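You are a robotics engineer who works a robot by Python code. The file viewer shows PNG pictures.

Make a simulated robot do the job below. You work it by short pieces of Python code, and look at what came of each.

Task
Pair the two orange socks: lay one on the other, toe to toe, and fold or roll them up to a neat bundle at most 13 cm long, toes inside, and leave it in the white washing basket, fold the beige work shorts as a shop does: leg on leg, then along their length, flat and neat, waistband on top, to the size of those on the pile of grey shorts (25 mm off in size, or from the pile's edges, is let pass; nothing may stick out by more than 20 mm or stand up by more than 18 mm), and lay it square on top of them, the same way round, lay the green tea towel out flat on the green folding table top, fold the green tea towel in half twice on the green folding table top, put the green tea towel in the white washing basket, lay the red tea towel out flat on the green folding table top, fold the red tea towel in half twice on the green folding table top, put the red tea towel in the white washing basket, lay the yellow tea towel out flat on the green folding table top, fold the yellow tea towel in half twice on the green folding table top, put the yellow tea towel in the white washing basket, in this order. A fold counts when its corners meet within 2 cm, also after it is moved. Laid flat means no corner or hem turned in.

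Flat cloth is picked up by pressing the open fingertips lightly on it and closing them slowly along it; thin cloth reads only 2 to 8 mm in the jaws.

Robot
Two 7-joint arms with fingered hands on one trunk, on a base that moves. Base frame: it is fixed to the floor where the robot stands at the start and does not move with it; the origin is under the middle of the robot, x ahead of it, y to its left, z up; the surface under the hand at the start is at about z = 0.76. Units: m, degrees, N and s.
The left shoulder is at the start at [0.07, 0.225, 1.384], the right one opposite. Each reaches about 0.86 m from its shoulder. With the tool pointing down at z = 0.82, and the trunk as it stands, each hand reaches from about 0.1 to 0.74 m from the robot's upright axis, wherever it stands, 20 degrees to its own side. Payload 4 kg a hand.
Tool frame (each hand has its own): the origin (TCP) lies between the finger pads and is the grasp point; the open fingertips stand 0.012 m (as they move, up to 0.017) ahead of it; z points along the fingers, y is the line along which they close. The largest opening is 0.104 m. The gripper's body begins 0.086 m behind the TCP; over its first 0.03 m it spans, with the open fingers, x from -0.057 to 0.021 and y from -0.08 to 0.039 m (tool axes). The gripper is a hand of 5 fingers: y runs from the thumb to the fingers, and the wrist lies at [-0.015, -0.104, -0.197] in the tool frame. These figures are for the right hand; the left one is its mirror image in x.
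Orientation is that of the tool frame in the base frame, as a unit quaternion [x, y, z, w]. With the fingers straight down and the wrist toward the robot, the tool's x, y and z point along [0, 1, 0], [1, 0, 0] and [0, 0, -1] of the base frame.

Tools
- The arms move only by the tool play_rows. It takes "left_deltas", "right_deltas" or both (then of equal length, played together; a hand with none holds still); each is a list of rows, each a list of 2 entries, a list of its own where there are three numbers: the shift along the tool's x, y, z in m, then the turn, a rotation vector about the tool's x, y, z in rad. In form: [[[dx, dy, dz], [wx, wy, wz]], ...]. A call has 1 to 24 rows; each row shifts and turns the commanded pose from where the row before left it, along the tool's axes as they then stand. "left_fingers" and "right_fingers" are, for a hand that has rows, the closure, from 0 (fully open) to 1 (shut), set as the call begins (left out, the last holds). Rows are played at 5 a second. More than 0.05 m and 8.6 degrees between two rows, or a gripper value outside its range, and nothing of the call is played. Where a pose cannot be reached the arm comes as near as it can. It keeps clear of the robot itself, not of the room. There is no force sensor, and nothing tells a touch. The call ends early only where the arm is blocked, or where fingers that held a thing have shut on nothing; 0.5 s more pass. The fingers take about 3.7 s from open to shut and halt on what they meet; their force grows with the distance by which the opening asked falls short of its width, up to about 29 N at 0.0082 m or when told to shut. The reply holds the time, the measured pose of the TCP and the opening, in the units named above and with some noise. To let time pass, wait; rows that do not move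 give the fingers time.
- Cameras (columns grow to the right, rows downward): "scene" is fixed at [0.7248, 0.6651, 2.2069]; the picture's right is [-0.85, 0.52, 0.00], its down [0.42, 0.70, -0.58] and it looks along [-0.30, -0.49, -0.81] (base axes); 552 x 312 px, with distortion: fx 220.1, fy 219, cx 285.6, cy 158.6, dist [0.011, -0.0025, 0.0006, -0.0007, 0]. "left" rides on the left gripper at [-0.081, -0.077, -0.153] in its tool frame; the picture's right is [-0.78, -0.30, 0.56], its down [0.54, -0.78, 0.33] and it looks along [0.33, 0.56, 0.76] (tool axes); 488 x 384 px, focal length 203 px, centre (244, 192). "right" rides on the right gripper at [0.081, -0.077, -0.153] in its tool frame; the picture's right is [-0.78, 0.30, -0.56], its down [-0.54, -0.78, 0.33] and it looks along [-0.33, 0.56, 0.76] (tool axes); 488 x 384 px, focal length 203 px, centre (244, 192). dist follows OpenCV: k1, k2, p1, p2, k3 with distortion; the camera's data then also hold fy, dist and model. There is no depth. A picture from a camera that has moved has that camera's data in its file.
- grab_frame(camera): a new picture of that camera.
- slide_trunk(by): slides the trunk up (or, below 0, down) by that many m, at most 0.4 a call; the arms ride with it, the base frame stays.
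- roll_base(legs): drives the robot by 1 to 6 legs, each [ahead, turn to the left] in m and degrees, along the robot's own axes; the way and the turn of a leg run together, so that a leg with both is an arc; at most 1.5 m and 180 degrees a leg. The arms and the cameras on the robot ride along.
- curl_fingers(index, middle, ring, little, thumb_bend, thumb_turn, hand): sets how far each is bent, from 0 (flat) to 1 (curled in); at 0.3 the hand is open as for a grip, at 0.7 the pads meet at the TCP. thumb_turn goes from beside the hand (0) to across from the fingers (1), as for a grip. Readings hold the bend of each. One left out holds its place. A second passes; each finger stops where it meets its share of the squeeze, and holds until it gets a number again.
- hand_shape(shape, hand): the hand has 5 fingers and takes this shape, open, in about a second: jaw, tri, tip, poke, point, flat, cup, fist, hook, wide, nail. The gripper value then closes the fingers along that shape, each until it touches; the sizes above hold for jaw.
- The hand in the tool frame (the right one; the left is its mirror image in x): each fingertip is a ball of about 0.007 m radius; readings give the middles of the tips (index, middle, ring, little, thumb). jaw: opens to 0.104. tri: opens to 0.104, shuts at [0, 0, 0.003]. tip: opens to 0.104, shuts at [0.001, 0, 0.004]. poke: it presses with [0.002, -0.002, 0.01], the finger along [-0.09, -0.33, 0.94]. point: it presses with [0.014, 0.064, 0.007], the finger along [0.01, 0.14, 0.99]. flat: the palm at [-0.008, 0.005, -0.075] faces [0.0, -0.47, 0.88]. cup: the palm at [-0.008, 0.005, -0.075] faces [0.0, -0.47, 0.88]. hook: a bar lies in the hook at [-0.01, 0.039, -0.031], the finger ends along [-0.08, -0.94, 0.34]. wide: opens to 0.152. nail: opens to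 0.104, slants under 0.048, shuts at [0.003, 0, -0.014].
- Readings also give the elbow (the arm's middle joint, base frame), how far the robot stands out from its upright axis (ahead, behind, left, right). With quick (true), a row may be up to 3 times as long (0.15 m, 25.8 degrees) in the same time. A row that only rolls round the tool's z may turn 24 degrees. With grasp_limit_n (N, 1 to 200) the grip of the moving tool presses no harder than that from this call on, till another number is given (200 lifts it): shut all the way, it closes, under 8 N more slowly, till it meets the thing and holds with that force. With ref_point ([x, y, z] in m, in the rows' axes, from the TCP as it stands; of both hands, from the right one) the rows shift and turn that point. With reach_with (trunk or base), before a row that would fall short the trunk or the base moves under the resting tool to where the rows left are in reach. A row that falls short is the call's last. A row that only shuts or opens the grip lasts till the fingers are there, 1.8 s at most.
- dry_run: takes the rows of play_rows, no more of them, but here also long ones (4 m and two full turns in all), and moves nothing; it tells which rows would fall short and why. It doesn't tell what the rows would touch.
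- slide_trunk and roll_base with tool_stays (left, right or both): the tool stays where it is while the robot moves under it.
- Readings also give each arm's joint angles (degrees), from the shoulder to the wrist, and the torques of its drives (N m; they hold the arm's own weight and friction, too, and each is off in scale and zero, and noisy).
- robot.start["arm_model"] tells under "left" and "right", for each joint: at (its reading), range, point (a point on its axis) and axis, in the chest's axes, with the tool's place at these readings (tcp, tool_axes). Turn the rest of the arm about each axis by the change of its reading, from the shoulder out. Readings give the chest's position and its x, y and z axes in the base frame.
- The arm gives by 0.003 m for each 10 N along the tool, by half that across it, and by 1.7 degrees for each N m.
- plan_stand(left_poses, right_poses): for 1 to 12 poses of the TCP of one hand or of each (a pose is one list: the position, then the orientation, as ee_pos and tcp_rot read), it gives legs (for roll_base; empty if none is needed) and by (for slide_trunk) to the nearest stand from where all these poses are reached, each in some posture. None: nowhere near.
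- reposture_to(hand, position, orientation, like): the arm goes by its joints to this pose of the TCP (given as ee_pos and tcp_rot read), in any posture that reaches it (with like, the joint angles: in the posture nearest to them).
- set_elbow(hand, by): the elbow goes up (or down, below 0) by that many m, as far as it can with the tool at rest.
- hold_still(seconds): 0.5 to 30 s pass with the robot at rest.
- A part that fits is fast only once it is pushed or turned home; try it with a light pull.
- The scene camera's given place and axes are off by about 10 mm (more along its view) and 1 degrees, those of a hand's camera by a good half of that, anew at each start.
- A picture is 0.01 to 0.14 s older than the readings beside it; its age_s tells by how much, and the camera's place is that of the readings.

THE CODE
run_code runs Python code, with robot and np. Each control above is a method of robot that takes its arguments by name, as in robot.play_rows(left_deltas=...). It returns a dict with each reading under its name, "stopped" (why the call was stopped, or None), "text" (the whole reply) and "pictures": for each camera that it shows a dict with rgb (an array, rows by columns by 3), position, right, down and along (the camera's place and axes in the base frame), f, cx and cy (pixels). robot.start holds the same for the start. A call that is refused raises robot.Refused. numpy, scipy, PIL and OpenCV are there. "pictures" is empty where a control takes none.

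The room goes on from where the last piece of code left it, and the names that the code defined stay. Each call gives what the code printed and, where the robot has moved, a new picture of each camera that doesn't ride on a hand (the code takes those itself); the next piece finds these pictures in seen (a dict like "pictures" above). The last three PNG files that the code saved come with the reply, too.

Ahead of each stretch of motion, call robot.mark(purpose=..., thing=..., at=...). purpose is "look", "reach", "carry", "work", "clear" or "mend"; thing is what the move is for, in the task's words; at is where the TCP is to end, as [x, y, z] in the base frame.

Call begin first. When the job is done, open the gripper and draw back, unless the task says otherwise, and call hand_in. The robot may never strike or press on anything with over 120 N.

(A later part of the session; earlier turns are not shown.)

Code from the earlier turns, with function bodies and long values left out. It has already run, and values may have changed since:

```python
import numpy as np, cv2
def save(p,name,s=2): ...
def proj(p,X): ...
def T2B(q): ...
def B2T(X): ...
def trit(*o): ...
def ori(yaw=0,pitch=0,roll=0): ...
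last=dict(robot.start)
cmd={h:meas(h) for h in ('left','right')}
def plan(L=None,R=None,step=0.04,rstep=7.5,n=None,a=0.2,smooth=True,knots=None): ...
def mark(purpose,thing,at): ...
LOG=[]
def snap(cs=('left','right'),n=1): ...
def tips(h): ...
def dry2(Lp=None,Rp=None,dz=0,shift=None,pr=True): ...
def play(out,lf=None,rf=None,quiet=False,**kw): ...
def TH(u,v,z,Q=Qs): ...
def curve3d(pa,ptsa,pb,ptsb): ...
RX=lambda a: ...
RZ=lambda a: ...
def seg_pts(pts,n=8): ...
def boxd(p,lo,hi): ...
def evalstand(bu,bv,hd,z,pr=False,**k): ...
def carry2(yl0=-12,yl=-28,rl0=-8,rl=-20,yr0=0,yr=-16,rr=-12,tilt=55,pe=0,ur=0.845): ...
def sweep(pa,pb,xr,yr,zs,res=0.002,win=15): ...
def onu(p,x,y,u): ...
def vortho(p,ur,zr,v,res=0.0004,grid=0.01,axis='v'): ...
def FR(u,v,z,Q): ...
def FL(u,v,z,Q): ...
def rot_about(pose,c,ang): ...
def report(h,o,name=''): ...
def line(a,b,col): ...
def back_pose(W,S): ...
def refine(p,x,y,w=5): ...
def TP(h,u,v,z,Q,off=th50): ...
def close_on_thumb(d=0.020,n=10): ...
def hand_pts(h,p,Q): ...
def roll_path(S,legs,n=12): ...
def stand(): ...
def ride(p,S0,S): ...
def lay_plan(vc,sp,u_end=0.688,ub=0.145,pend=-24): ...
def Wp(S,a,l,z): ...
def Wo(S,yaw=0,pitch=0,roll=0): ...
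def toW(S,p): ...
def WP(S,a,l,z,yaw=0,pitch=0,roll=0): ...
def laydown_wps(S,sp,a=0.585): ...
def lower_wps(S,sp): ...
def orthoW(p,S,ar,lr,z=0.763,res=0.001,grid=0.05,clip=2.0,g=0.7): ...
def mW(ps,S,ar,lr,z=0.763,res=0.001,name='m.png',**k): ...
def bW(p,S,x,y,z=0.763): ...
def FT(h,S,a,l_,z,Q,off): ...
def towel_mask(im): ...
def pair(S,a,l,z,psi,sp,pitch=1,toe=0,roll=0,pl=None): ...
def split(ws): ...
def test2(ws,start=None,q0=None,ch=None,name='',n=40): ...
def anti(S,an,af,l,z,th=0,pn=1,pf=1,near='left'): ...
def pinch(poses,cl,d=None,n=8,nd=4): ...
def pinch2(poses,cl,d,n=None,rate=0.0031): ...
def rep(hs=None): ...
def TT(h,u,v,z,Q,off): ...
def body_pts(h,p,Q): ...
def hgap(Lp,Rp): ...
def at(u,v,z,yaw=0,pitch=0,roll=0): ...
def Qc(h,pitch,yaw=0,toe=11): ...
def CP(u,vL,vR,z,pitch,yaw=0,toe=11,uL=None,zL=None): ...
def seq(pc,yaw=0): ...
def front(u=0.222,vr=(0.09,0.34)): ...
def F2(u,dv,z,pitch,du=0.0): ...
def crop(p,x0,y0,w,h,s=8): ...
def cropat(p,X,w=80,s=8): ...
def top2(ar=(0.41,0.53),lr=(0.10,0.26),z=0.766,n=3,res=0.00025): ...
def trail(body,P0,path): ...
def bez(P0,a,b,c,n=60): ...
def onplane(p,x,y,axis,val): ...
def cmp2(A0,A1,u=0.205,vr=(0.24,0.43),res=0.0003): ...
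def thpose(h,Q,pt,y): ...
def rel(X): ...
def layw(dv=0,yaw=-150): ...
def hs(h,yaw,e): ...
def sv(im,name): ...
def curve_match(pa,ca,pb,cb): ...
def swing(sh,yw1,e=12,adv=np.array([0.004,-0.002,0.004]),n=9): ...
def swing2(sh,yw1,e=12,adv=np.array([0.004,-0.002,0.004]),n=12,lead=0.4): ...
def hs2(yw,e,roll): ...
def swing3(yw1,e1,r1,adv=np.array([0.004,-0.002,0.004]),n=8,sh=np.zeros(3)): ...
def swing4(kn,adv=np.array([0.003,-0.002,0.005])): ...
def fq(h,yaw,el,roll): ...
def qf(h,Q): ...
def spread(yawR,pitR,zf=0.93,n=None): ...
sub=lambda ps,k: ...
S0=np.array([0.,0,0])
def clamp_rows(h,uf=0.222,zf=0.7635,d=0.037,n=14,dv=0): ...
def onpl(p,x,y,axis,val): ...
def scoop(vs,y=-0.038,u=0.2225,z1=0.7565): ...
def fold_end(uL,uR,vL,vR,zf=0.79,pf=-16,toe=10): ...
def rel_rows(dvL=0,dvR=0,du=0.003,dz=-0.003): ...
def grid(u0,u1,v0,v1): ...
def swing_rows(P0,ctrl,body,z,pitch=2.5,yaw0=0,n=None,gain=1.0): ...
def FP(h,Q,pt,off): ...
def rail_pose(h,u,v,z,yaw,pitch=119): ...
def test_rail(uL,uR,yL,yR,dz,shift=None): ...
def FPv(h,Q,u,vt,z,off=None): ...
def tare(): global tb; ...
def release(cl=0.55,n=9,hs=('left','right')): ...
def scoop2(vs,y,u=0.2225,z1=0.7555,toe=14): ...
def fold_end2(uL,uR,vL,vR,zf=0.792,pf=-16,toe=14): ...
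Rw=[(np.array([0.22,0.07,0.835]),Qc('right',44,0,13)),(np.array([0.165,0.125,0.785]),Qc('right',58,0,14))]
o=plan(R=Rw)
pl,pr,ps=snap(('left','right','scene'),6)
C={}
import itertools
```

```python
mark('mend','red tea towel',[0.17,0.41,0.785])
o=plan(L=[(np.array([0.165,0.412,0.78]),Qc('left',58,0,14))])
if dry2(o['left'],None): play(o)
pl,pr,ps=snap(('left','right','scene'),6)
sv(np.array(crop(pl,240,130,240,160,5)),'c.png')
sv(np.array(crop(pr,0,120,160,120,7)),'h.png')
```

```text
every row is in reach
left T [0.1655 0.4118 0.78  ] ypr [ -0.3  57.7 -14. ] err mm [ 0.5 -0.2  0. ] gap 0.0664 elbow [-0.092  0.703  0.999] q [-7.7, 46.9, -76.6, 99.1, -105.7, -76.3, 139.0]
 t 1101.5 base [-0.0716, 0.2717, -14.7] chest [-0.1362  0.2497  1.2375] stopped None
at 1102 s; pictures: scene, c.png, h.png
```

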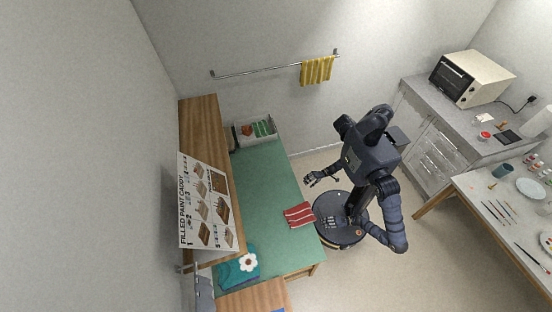

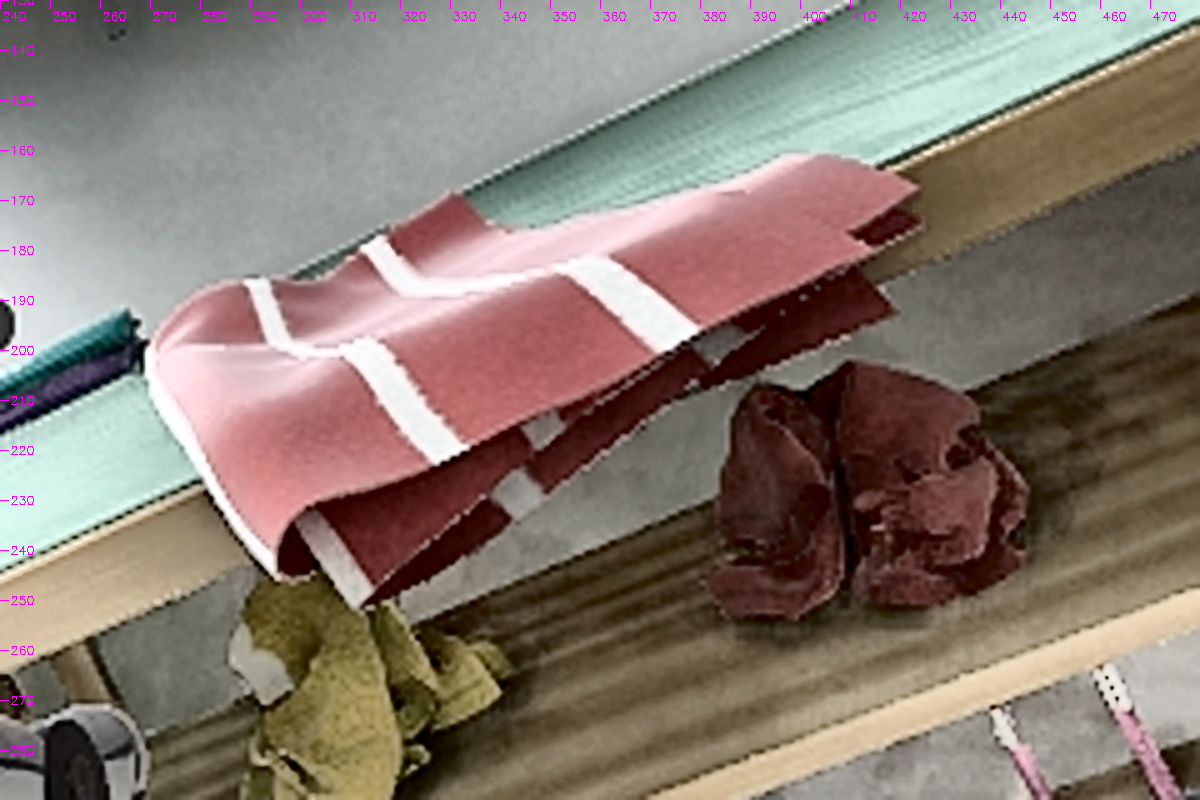

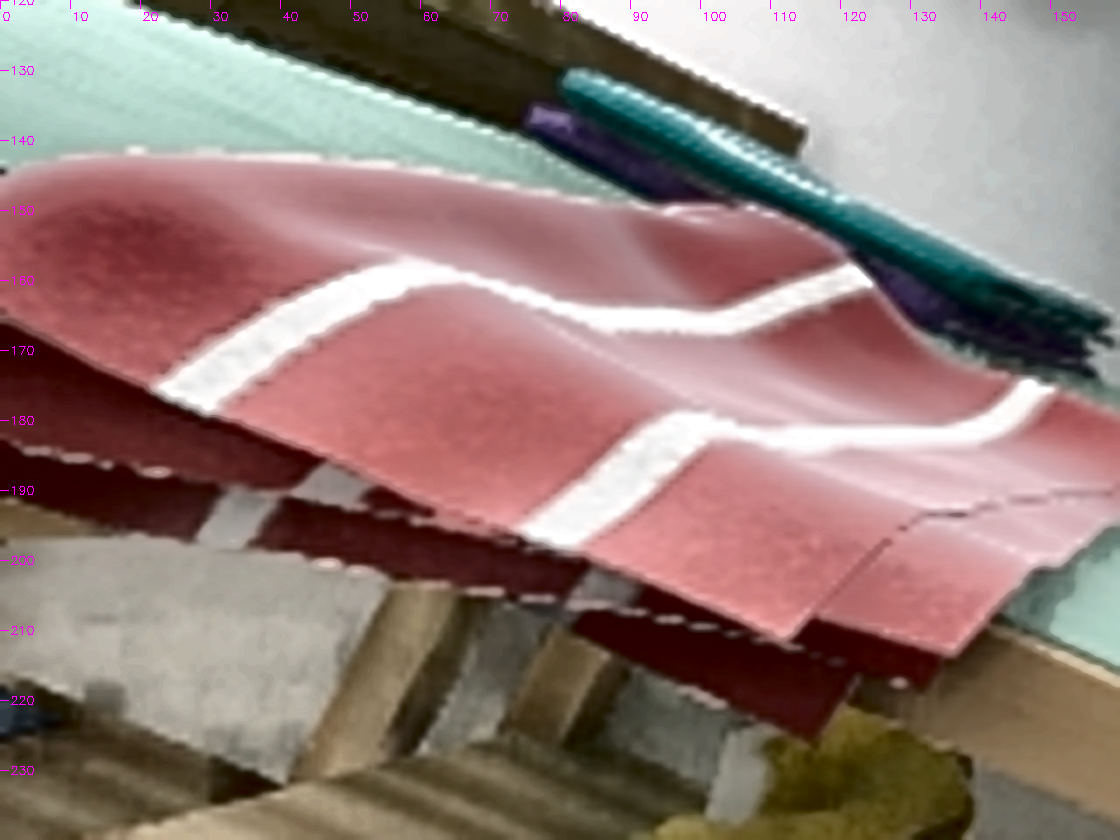

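```python
pl0=[p for p in LOG[-8:] if p['cam']=='left'][-2]; print(pl0['id'],pl['id'],pl0['tool'][0])
print('tab',trit((pl,312.5,251.5),(pl0,217.5,315.3)))
print('L4 s2',trit((pl,329.5,221),(pr,25.5,177)))
print('L4 corner',trit((pl,413,179),(pl0,308.5,252)),trit((pl,413,179),(pr,112.5,211)))
print('L3 corner',trit((pl,424,167.5),(pl0,321.5,236)))
print('L2 corner',trit((pl,424.5,175),(pl0,322,242)))
print('L1 corner',trit((pl,419.5,192.5),(pl0,318.5,259)))
print('L3 s2',trit((pl,349.5,218.5),(pr,46,191)))
print('L2 s2',trit((pl,345.5,231.5),(pr,31.5,197.5)))
for u in (0.195,0.205,0.215): print(u,onpl(pl,295.5,243,0,u).round(4),onpl(pl,301,232,0,u).round(4))
print('table edge',onpl(pl,278,227.5,2,0.7615),onpl(pl,440,152,2,0.7615),onpl(pl,278,227.5,0,0.231))
sv(np.array(crop(pl,265,190,100,75,12)),'c.png')
```

```text
755 758 [0.1754 0.2948 0.8001]
tab (array([0.2032, 0.3638, 0.7288]), [0.0002, 0.0002])
L4 s2 (array([0.2098, 0.3345, 0.7451]), [0.0029, 0.0029])
L4 corner (array([0.2044, 0.251 , 0.7526]), [0.0011, 0.0011]) (array([0.2068, 0.2495, 0.7499]), [0.0031, 0.0031])
L3 corner (array([0.2154, 0.232 , 0.7568]), [0.0, 0.0])
L2 corner (array([0.2169, 0.2339, 0.75  ]), [0.0004, 0.0004])
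L1 corner (array([0.2171, 0.2448, 0.7359]), [0.0001, 0.0001])
L3 s2 (array([0.2132, 0.3153, 0.7389]), [0.0023, 0.0023])
L2 s2 (array([0.214 , 0.3243, 0.7277]), [0.0028, 0.0028])
0.195 [0.195  0.375  0.7459] [0.195  0.3656 0.7534]
0.205 [0.205  0.3753 0.7429] [0.205  0.3654 0.7508]
0.215 [0.215  0.3755 0.74  ] [0.215  0.3652 0.7482]
table edge [0.2206 0.3853 0.7615] [0.2286 0.2041 0.7615] [0.231  0.3861 0.7595]
at 1102 s; pictures: c.png
```

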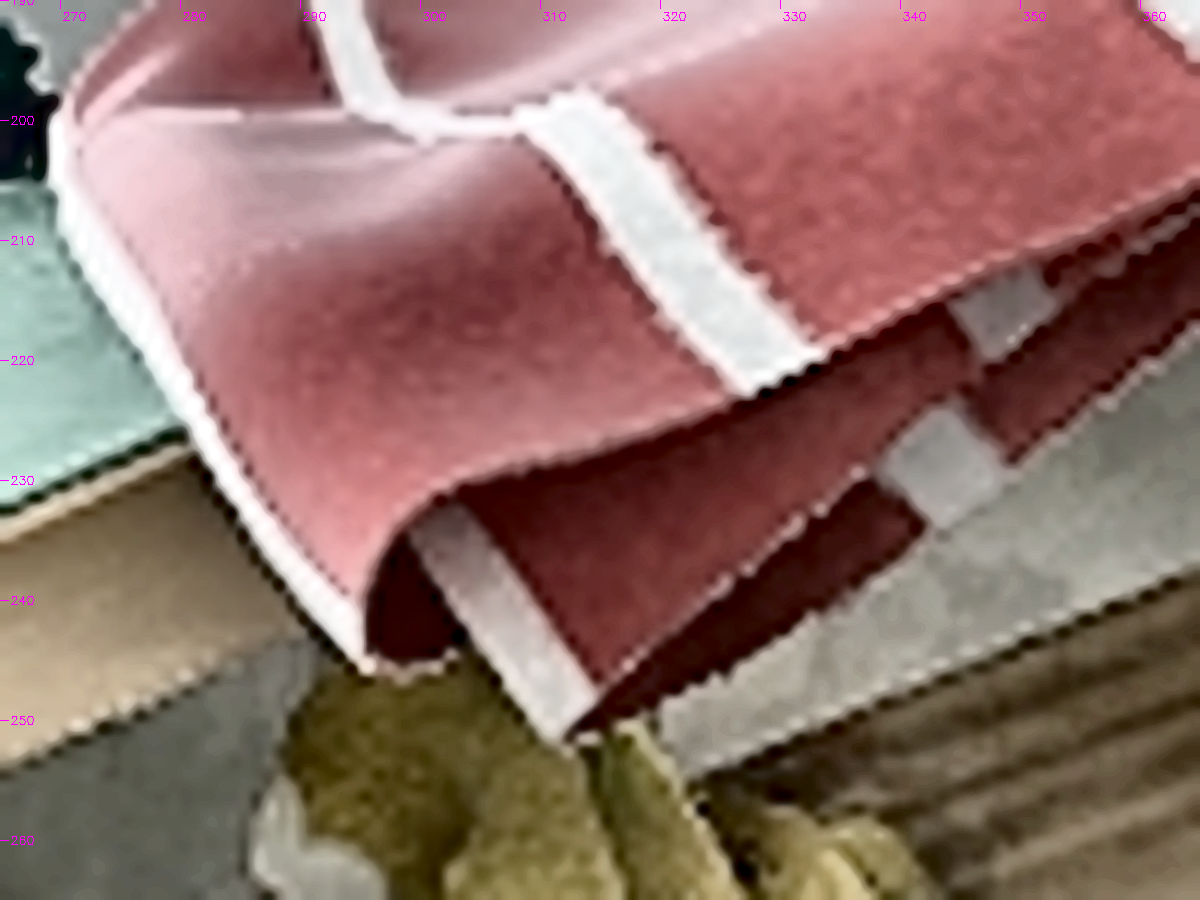

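```python
Qt=Qc('left',70,0,10); yt=-0.033
W=[thpose('left',Qt,pt,yt) for pt in ([0.180,0.372,0.712],[0.2075,0.357,0.708],[0.208,0.357,0.718],[0.1985,0.357,0.735],[0.1935,0.357,0.7515])]
o1=plan(L=W[:2],step=0.02)
if dry2(o1['left']+W[2:],None):
    play(o1,lf=0.5,quiet=True); print(tips('left')[4],last['left_fingertips'][4])
    pl,pr=snap(n=3)
    sv(np.hstack([np.array(crop(pl,200,190,120,120,5)),np.array(crop(pr,0,120,120,120,5))]),'c.png')
```

```text
every row is in reach
[0.2076 0.3565 0.7073] [0.0001, -0.0339, 0.0026]
at 1103 s; pictures: scene, c.png
```

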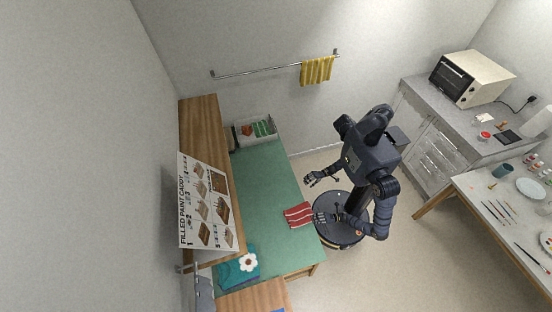

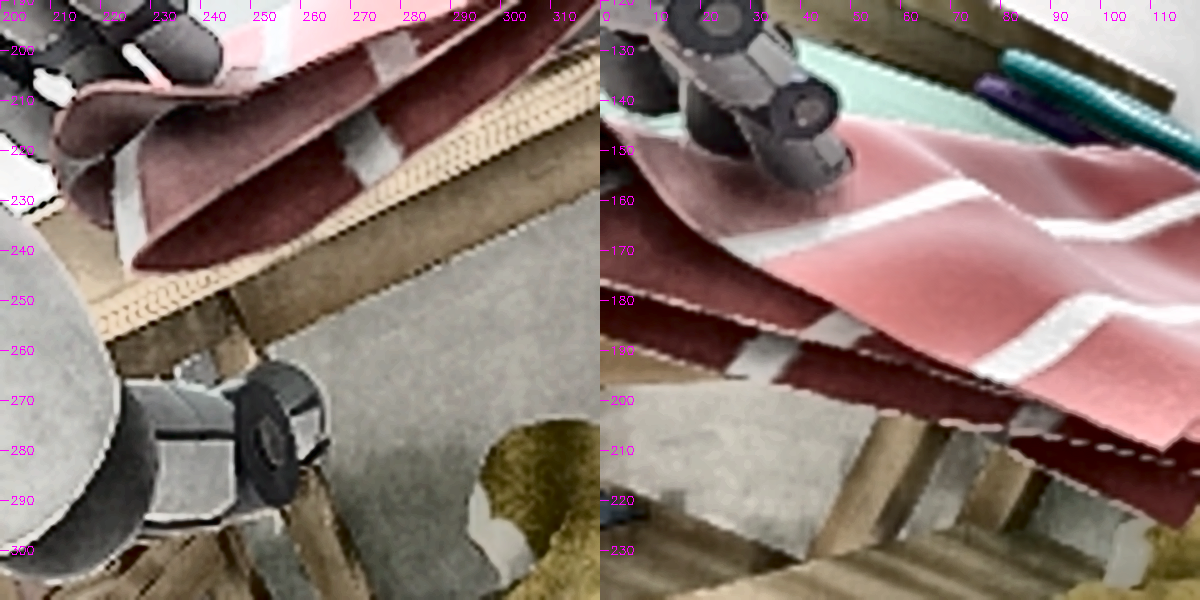

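```python
print([onpl(pl,226,244,0,u).round(4).tolist() for u in (0.19,0.197,0.204)])
W=[thpose('left',Qt,pt,yt) for pt in ([0.2065,0.356,0.719],[0.1985,0.356,0.735],[0.1945,0.356,0.7505])]
o1=plan(L=W,n=7,smooth=False)
play(o1,quiet=True); print(tips('left')[4])
pl,pr=snap(n=4)
sv(np.hstack([np.array(crop(pl,200,210,100,100,6)),np.array(crop(pr,0,110,100,100,6))]),'c.png')
```

```text
[[0.19, 0.3627, 0.7366], [0.197, 0.3656, 0.7371], [0.204, 0.3685, 0.7375]]
[0.1947 0.3562 0.7495]
at 1105 s; pictures: scene, c.png
```

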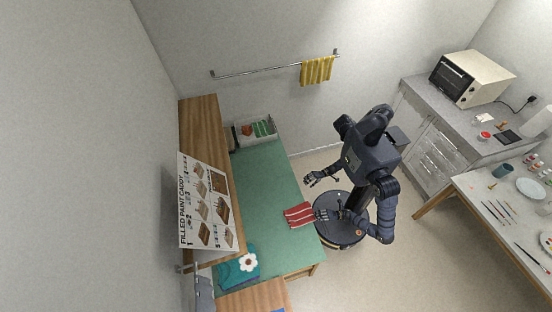

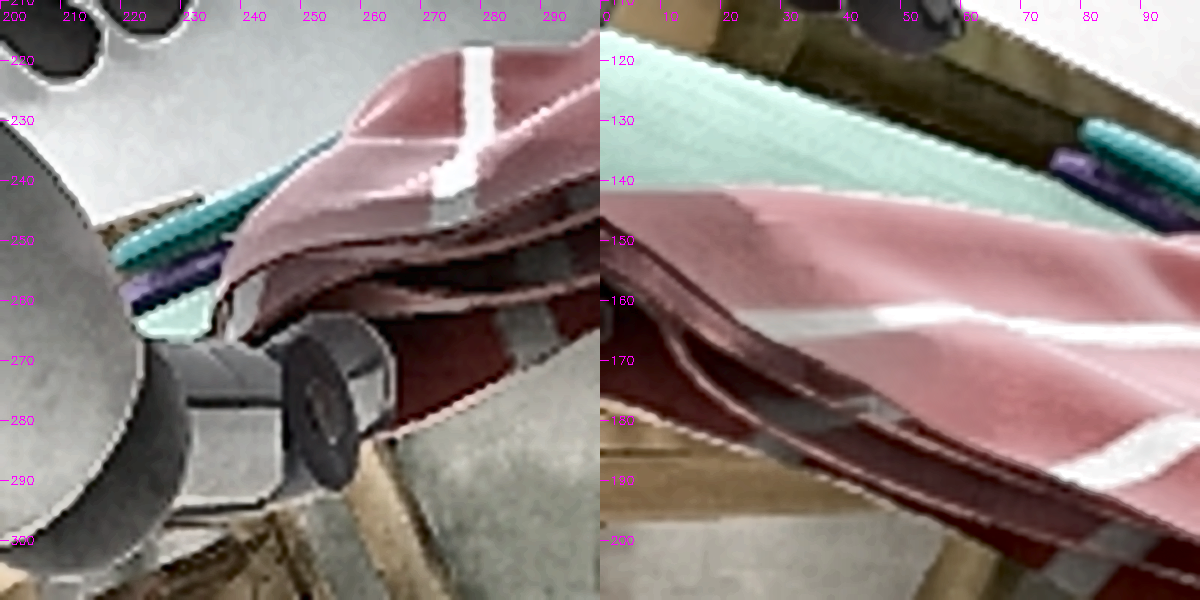

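```python
print(proj(pl,T2B(tips('left')[4])))
for X in ([0.188,0.366,0.757],[0.195,0.366,0.757],[0.19,0.356,0.759],[0.2,0.356,0.765]):
    print(X,np.round(proj(pl,T2B(X)),1),np.round(proj(pr,T2B(X)),1))
print('L4 s2',trit((pl,275,247.5),(pr,27,165.5)))
print('L3 s2',trit((pl,289,248.5),(pr,45,179)))
print('L2 s2',trit((pl,286.5,260.5),(pr,30,186)))
sv(np.array(crop(pl,220,230,80,60,14)),'c.png')
```

```text
[256.4912 273.5594]
[0.188, 0.366, 0.757] [238.9 271.3] [-27.7 143.3]
[0.195, 0.366, 0.757] [241.7 269.2] [-18.3 145. ]
[0.19, 0.356, 0.759] [249.8 262.9] [-11.2 147.3]
[0.2, 0.356, 0.765] [249.9 253.4] [  4.1 143.5]
L4 s2 (array([0.2022, 0.3343, 0.7577]), [0.0032, 0.0032])
L3 s2 (array([0.2172, 0.326 , 0.75  ]), [0.0046, 0.0046])
L2 s2 (array([0.2108, 0.3309, 0.7413]), [0.0062, 0.0062])
at 1105 s; pictures: c.png
```

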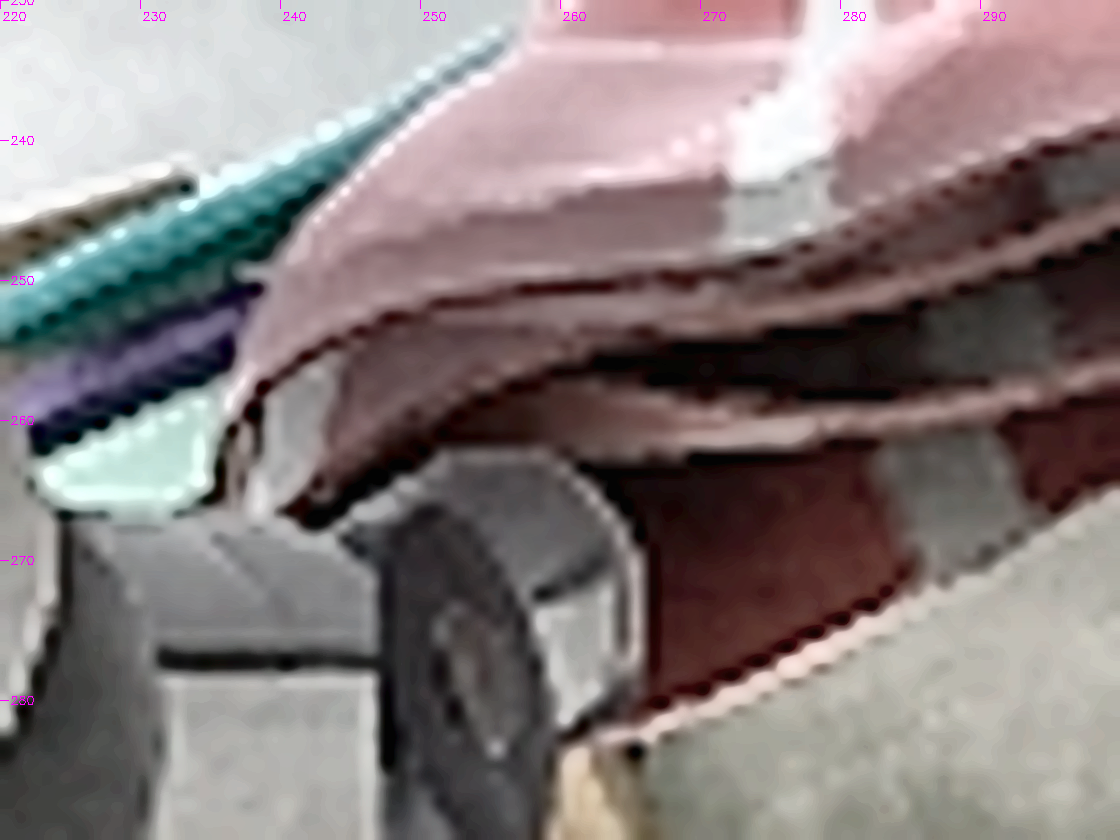

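```python
tp=np.array([0.1948,0.356,0.7508]); n=12
poses=[]
for i in range(n):
    y=min(-0.033+0.0031*(i+1),-0.0105); pch=70+12*min(1,(i+1)/7)
    poses.append(thpose('left',Qc('left',pch,0,10),tp,y))
if dry2(poses,None):
    try: play({'left':poses},lf=1.0,quiet=True)
    except RuntimeError as e: print(e)
print(tips('left').round(4),last['left_finger_gap'])
pl,pr=snap(n=4)
sv(np.hstack([np.array(crop(pl,200,180,100,100,6)),np.array(crop(pr,0,110,100,100,6))]),'c.png')
```

```text
every row is in reach
[[0.1983 0.3485 0.7658]
 [0.2004 0.367  0.7636]
 [0.1993 0.3832 0.7598]
 [0.1905 0.3993 0.7637]
 [0.1967 0.3548 0.7519]] 0.0
at 1108 s; pictures: scene, c.png
```

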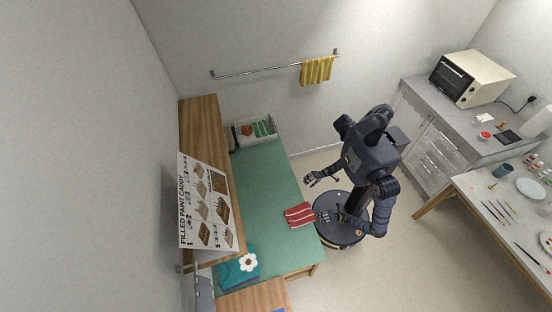

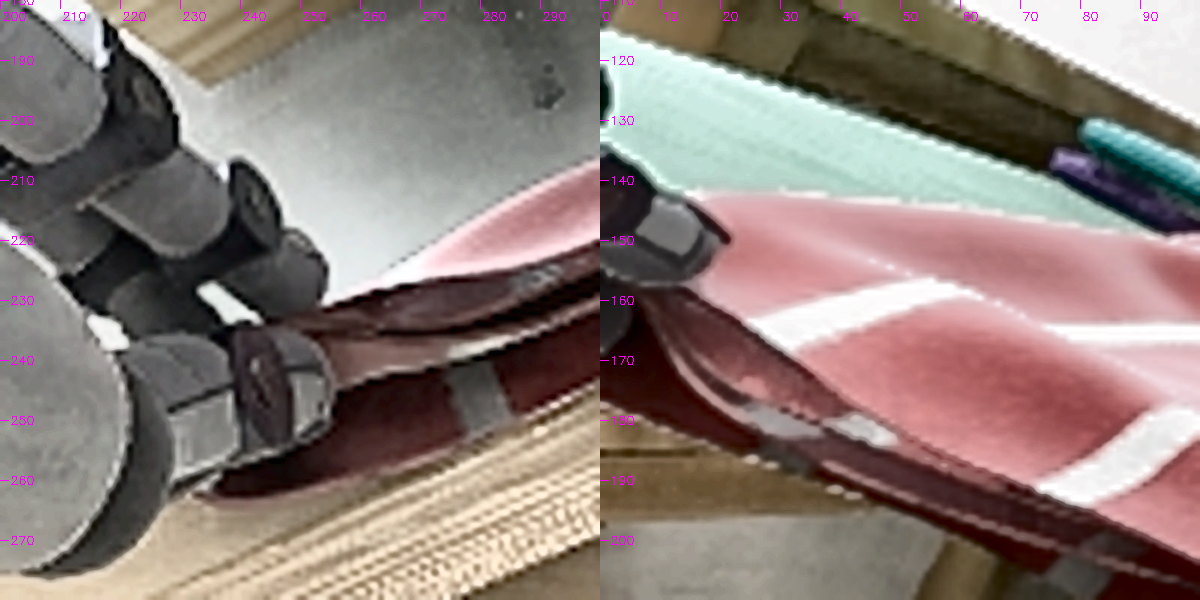

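```python
a0=np.array(crop(pr,60,170,100,70,6))
play(plan(L=[(cmd['left'][0]+[0.001,0.011,0],cmd['left'][1])],n=4),quiet=True)
pl,pr=snap(n=4)
sv(np.vstack([np.hstack([a0,np.array(crop(pr,60,170,100,70,6))]),np.hstack([np.array(crop(pl,200,200,100,70,6)),np.array(crop(pr,0,130,100,70,6))])]),'c.png')
save(pl,'h.png',2)
```

```text
at 1109 s; pictures: scene, c.png, h.png
```

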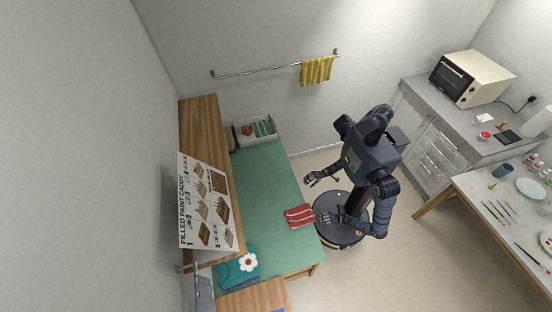

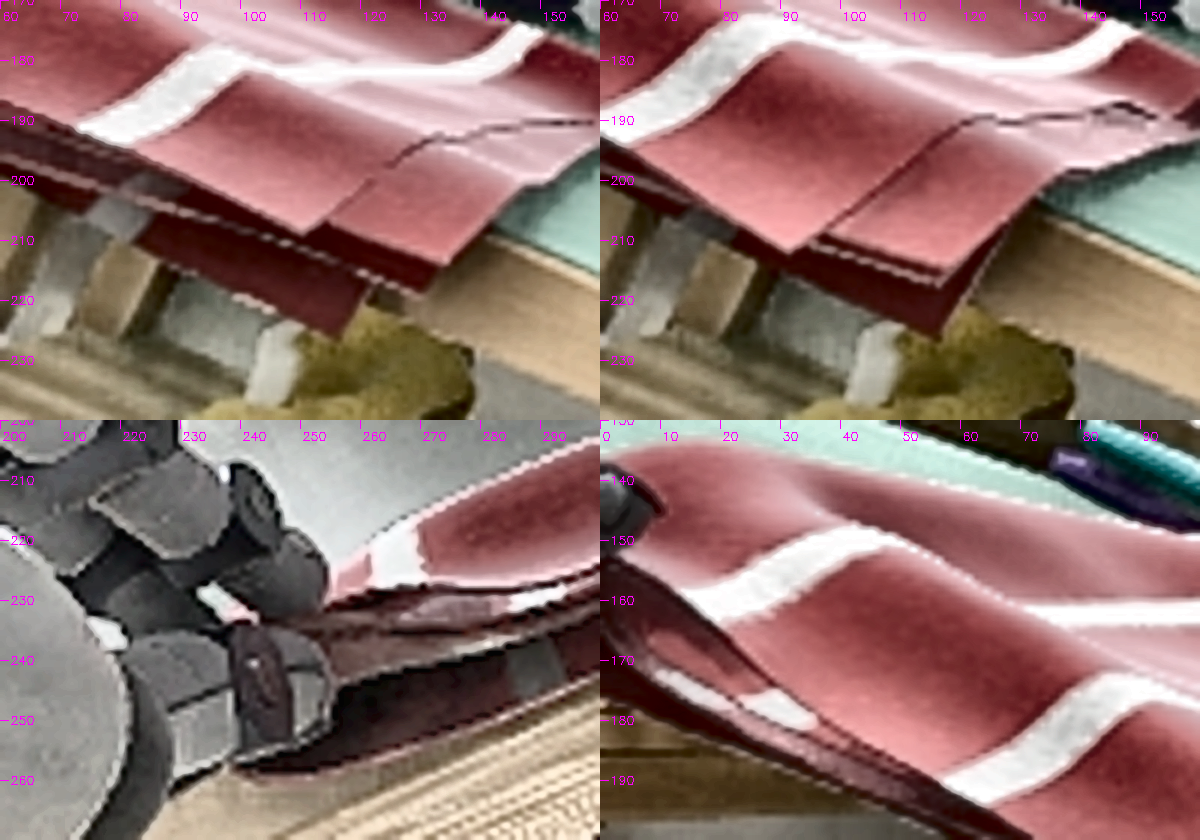

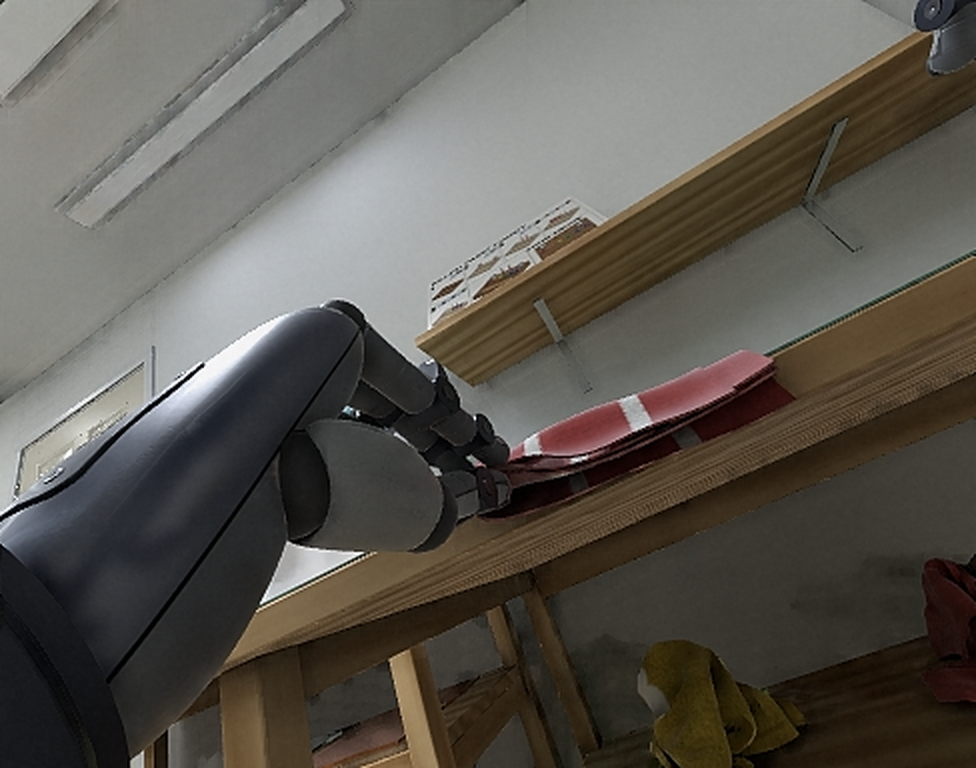

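```python
Qd=ori(6,-14); offR=np.array(last['right_fingertips'][1]); print(offR)
pA=FP('right',Qd,[0.256,0.287,0.79],offR); pB=FP('right',Qd,[0.256,0.287,0.7692],offR); pC=FP('right',Qd,[0.260,0.271,0.7692],offR)
Rw=[(np.array([0.185,0.16,0.84]),Qc('right',28,2,7)),(pA[0]+[-0.005,-0.03,0.025],Qd),pA,(pB[0]+[0,0,0.007],Qd)]
o=plan(R=Rw,step=0.03)
g=hgap([cmd['left']]*(len(o['right'])+2),o['right']+[pB,pC]); print(len(o['right']),g)
mark('mend','red tea towel',pC[0])
if g>0.02 and dry2(None,o['right']+[pB,pC]):
    play(o,quiet=True); tare()
    play(plan(R=[pB],n=2),quiet=True); rep(['right'])
    pl,pr,ps=snap(('left','right','scene'),3)
    sv(np.hstack([np.array(crop(pr,60,150,260,234,3))]),'c.png')
    sv(np.array(crop(pl,200,130,230,160,4)),'h.png')
    mW([pr,ps],S0,(0.17,0.47),(0.2,0.47),0.767,0.0006)
```

```text
[-0.0114  0.0403  0.0037]
17 0.028032808038910218
   every row is in reach
right F [ 1.5  0.8 -3.6] dz mm 0.8 [[0.2545, 0.3048, 0.7704], [0.2568, 0.2871, 0.77], [0.1773, 0.2906, 0.7905]]
at 1114 s; pictures: scene, c.png, h.png, m.png
```

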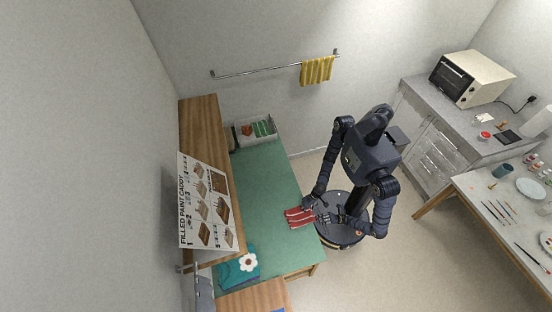

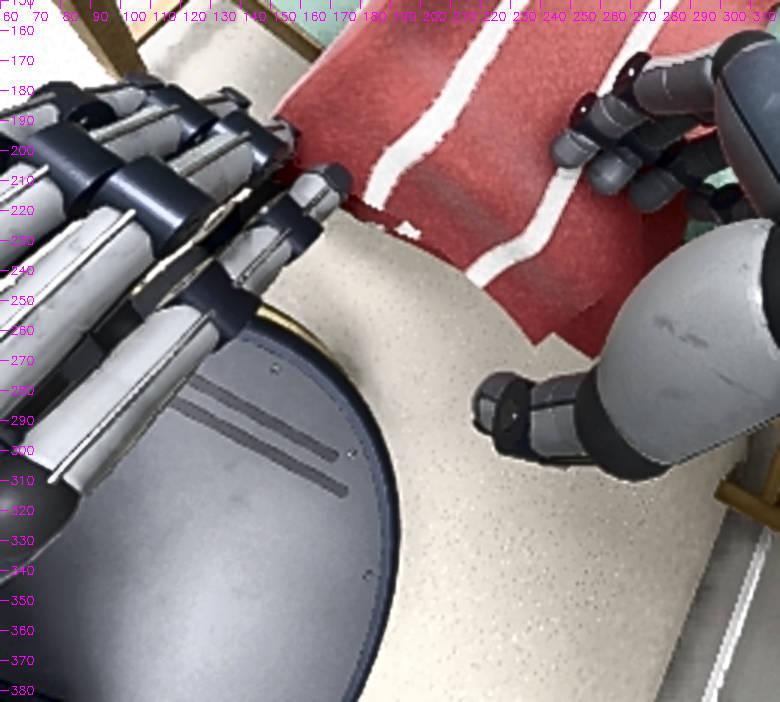

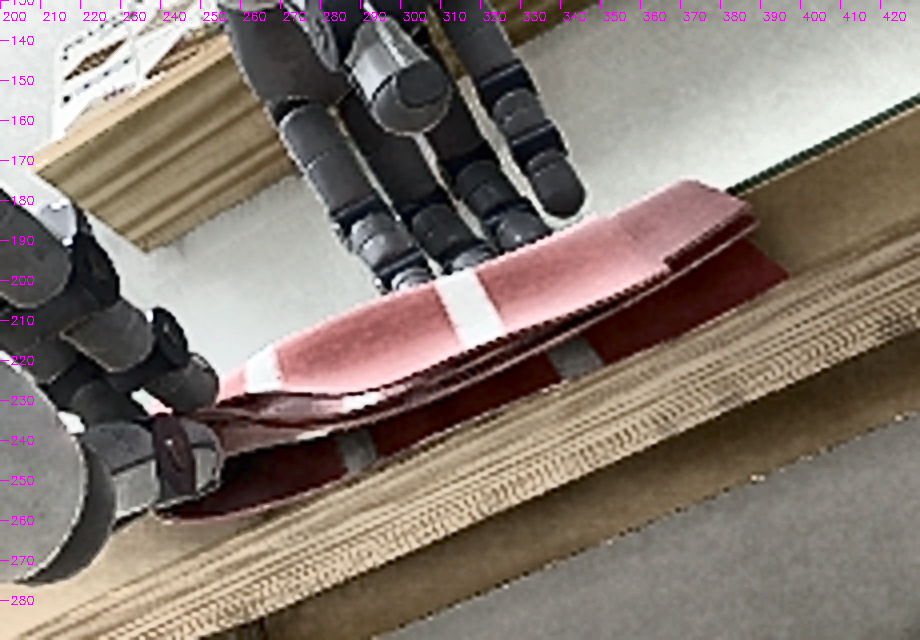

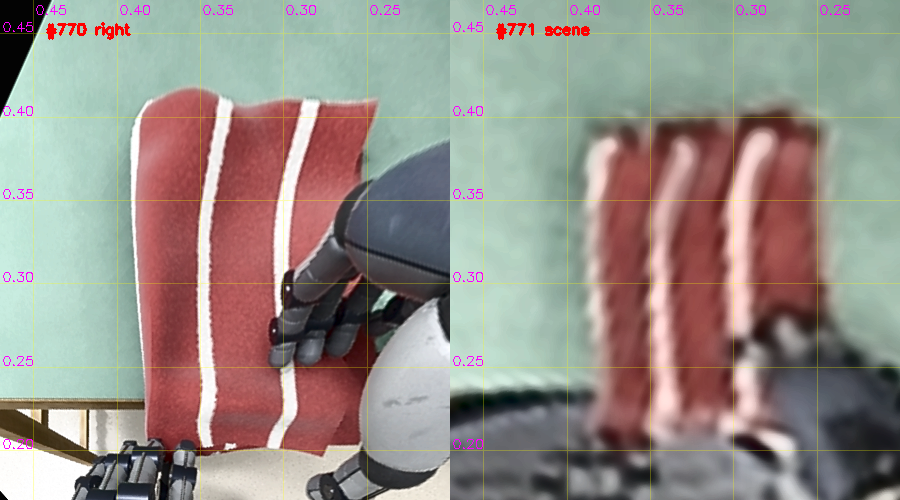

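```python
pC=FP('right',Qd,[0.259,0.272,0.7690],offR)
play(plan(R=[pC],n=5),quiet=True); rep()
pl,pr,ps=snap(('left','right','scene'),3)
sv(np.hstack([np.array(crop(pr,110,170,180,130,5))]),'c.png')
sv(np.array(crop(pl,200,130,230,160,4)),'h.png')
```

```text
left F [-0.2  0.7  0. ] dz mm -0.7 [[0.1995, 0.3597, 0.7655], [0.2018, 0.3805, 0.7643], [0.1986, 0.3679, 0.7513]]
right F [ 1.4 -1.5 -5.3] dz mm 0.9 [[0.2577, 0.2913, 0.7705], [0.2579, 0.2746, 0.7697], [0.1806, 0.2769, 0.7902]]
at 1116 s; pictures: scene, c.png, h.png
```

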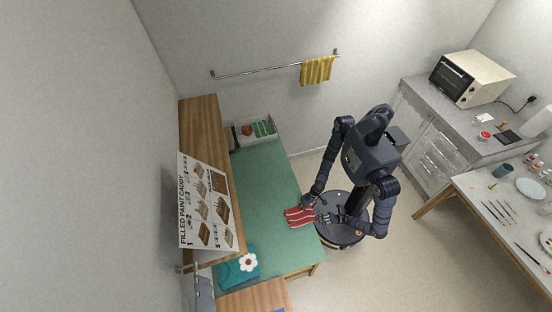

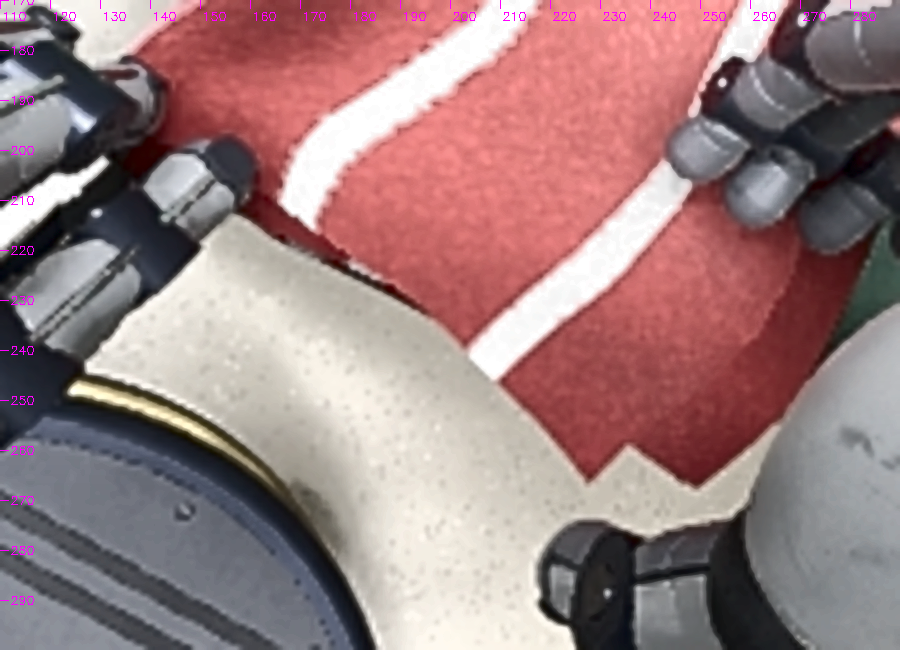

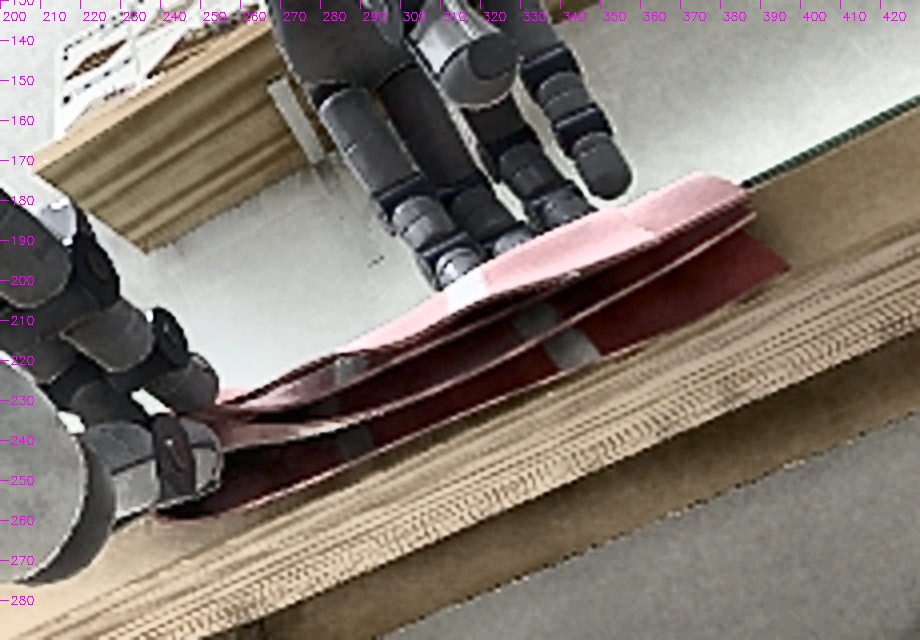

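```python
p,Q=cmd['left']; poses=[]
for i in range(8):
    poses.append((p+np.array([-0.002,0,0.0006])*(i+1)*np.array([0.3 if i<3 else 1,1,1]),Q))
play({'left':poses},lf=0.55,quiet=True); rep()
pl,pr,ps=snap(('left','right','scene'),3)
sv(np.hstack([np.array(crop(pr,110,170,180,130,5))]),'c.png')
sv(np.array(crop(pl,200,130,230,160,4)),'h.png')
mW([pr,ps],S0,(0.17,0.47),(0.2,0.47),0.767,0.0006)
```

```text
left F [-1.4  0.4 -0.2] dz mm -0.6 [[0.1859, 0.3604, 0.7957], [0.1891, 0.3772, 0.7941], [0.1774, 0.367, 0.7346]]
right F [ 2.   0.2 -5.8] dz mm 1.0 [[0.2574, 0.2904, 0.7704], [0.2588, 0.2732, 0.7699], [0.1803, 0.276, 0.7906]]
at 1118 s; pictures: scene, c.png, h.png, m.png
```

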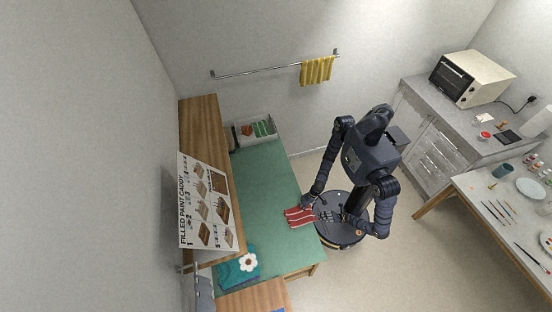

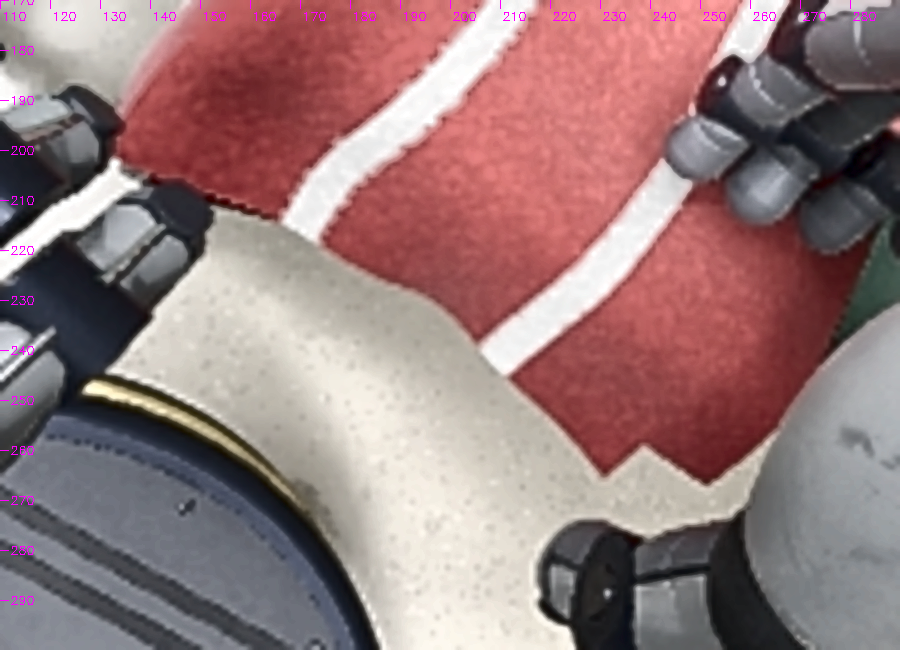

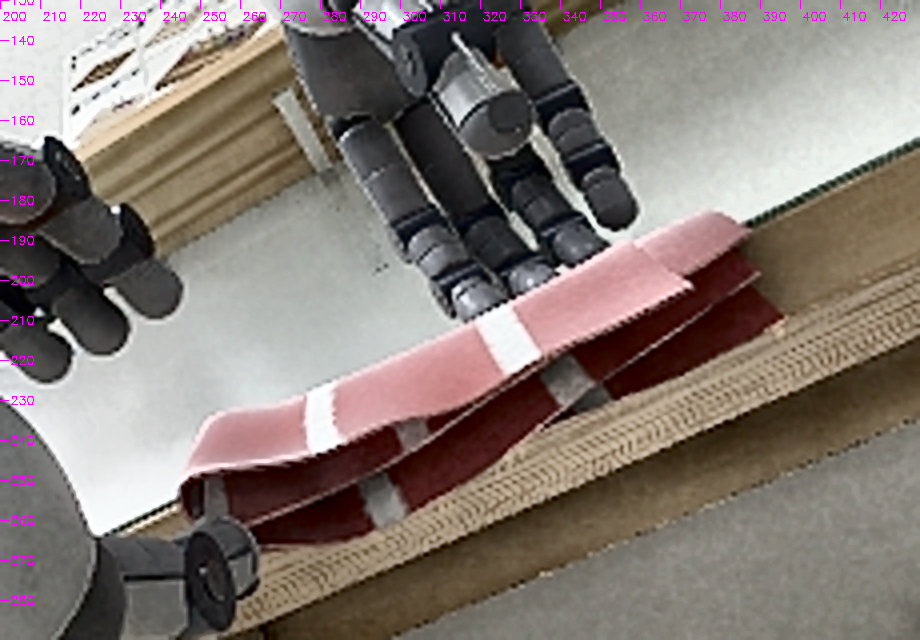

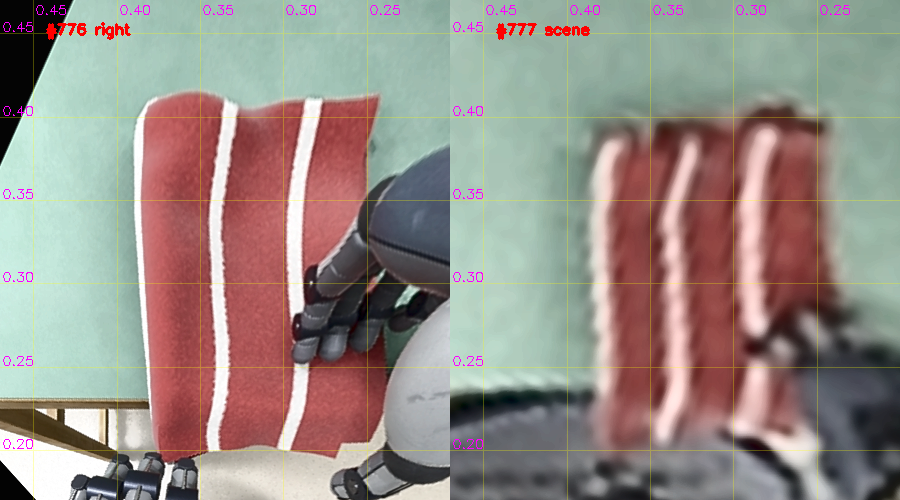

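```python
p,Q=cmd['right']
Rw=[(p+[0,0,0.028],Q),(np.array([0.185,0.175,0.84]),Qc('right',26,2,7)),(np.array([0.165,0.12,0.795]),Qc('right',54,0,14))]
o=plan(R=Rw,step=0.03)
g=hgap([cmd['left']]*len(o['right']),o['right']); print(len(o['right']),g)
mark('mend','red tea towel',Rw[-1][0])
if g>0.015 and dry2(None,o['right']): play(o,quiet=True)
pl,pr,ps=snap(('left','right','scene'),6)
sv(np.array(crop(pr,0,130,170,120,7)),'c.png')
sv(np.array(crop(pl,230,165,180,120,7)),'h.png')
```

```text
13 0.0444687090578252
   every row is in reach
at 1121 s; pictures: scene, c.png, h.png
```

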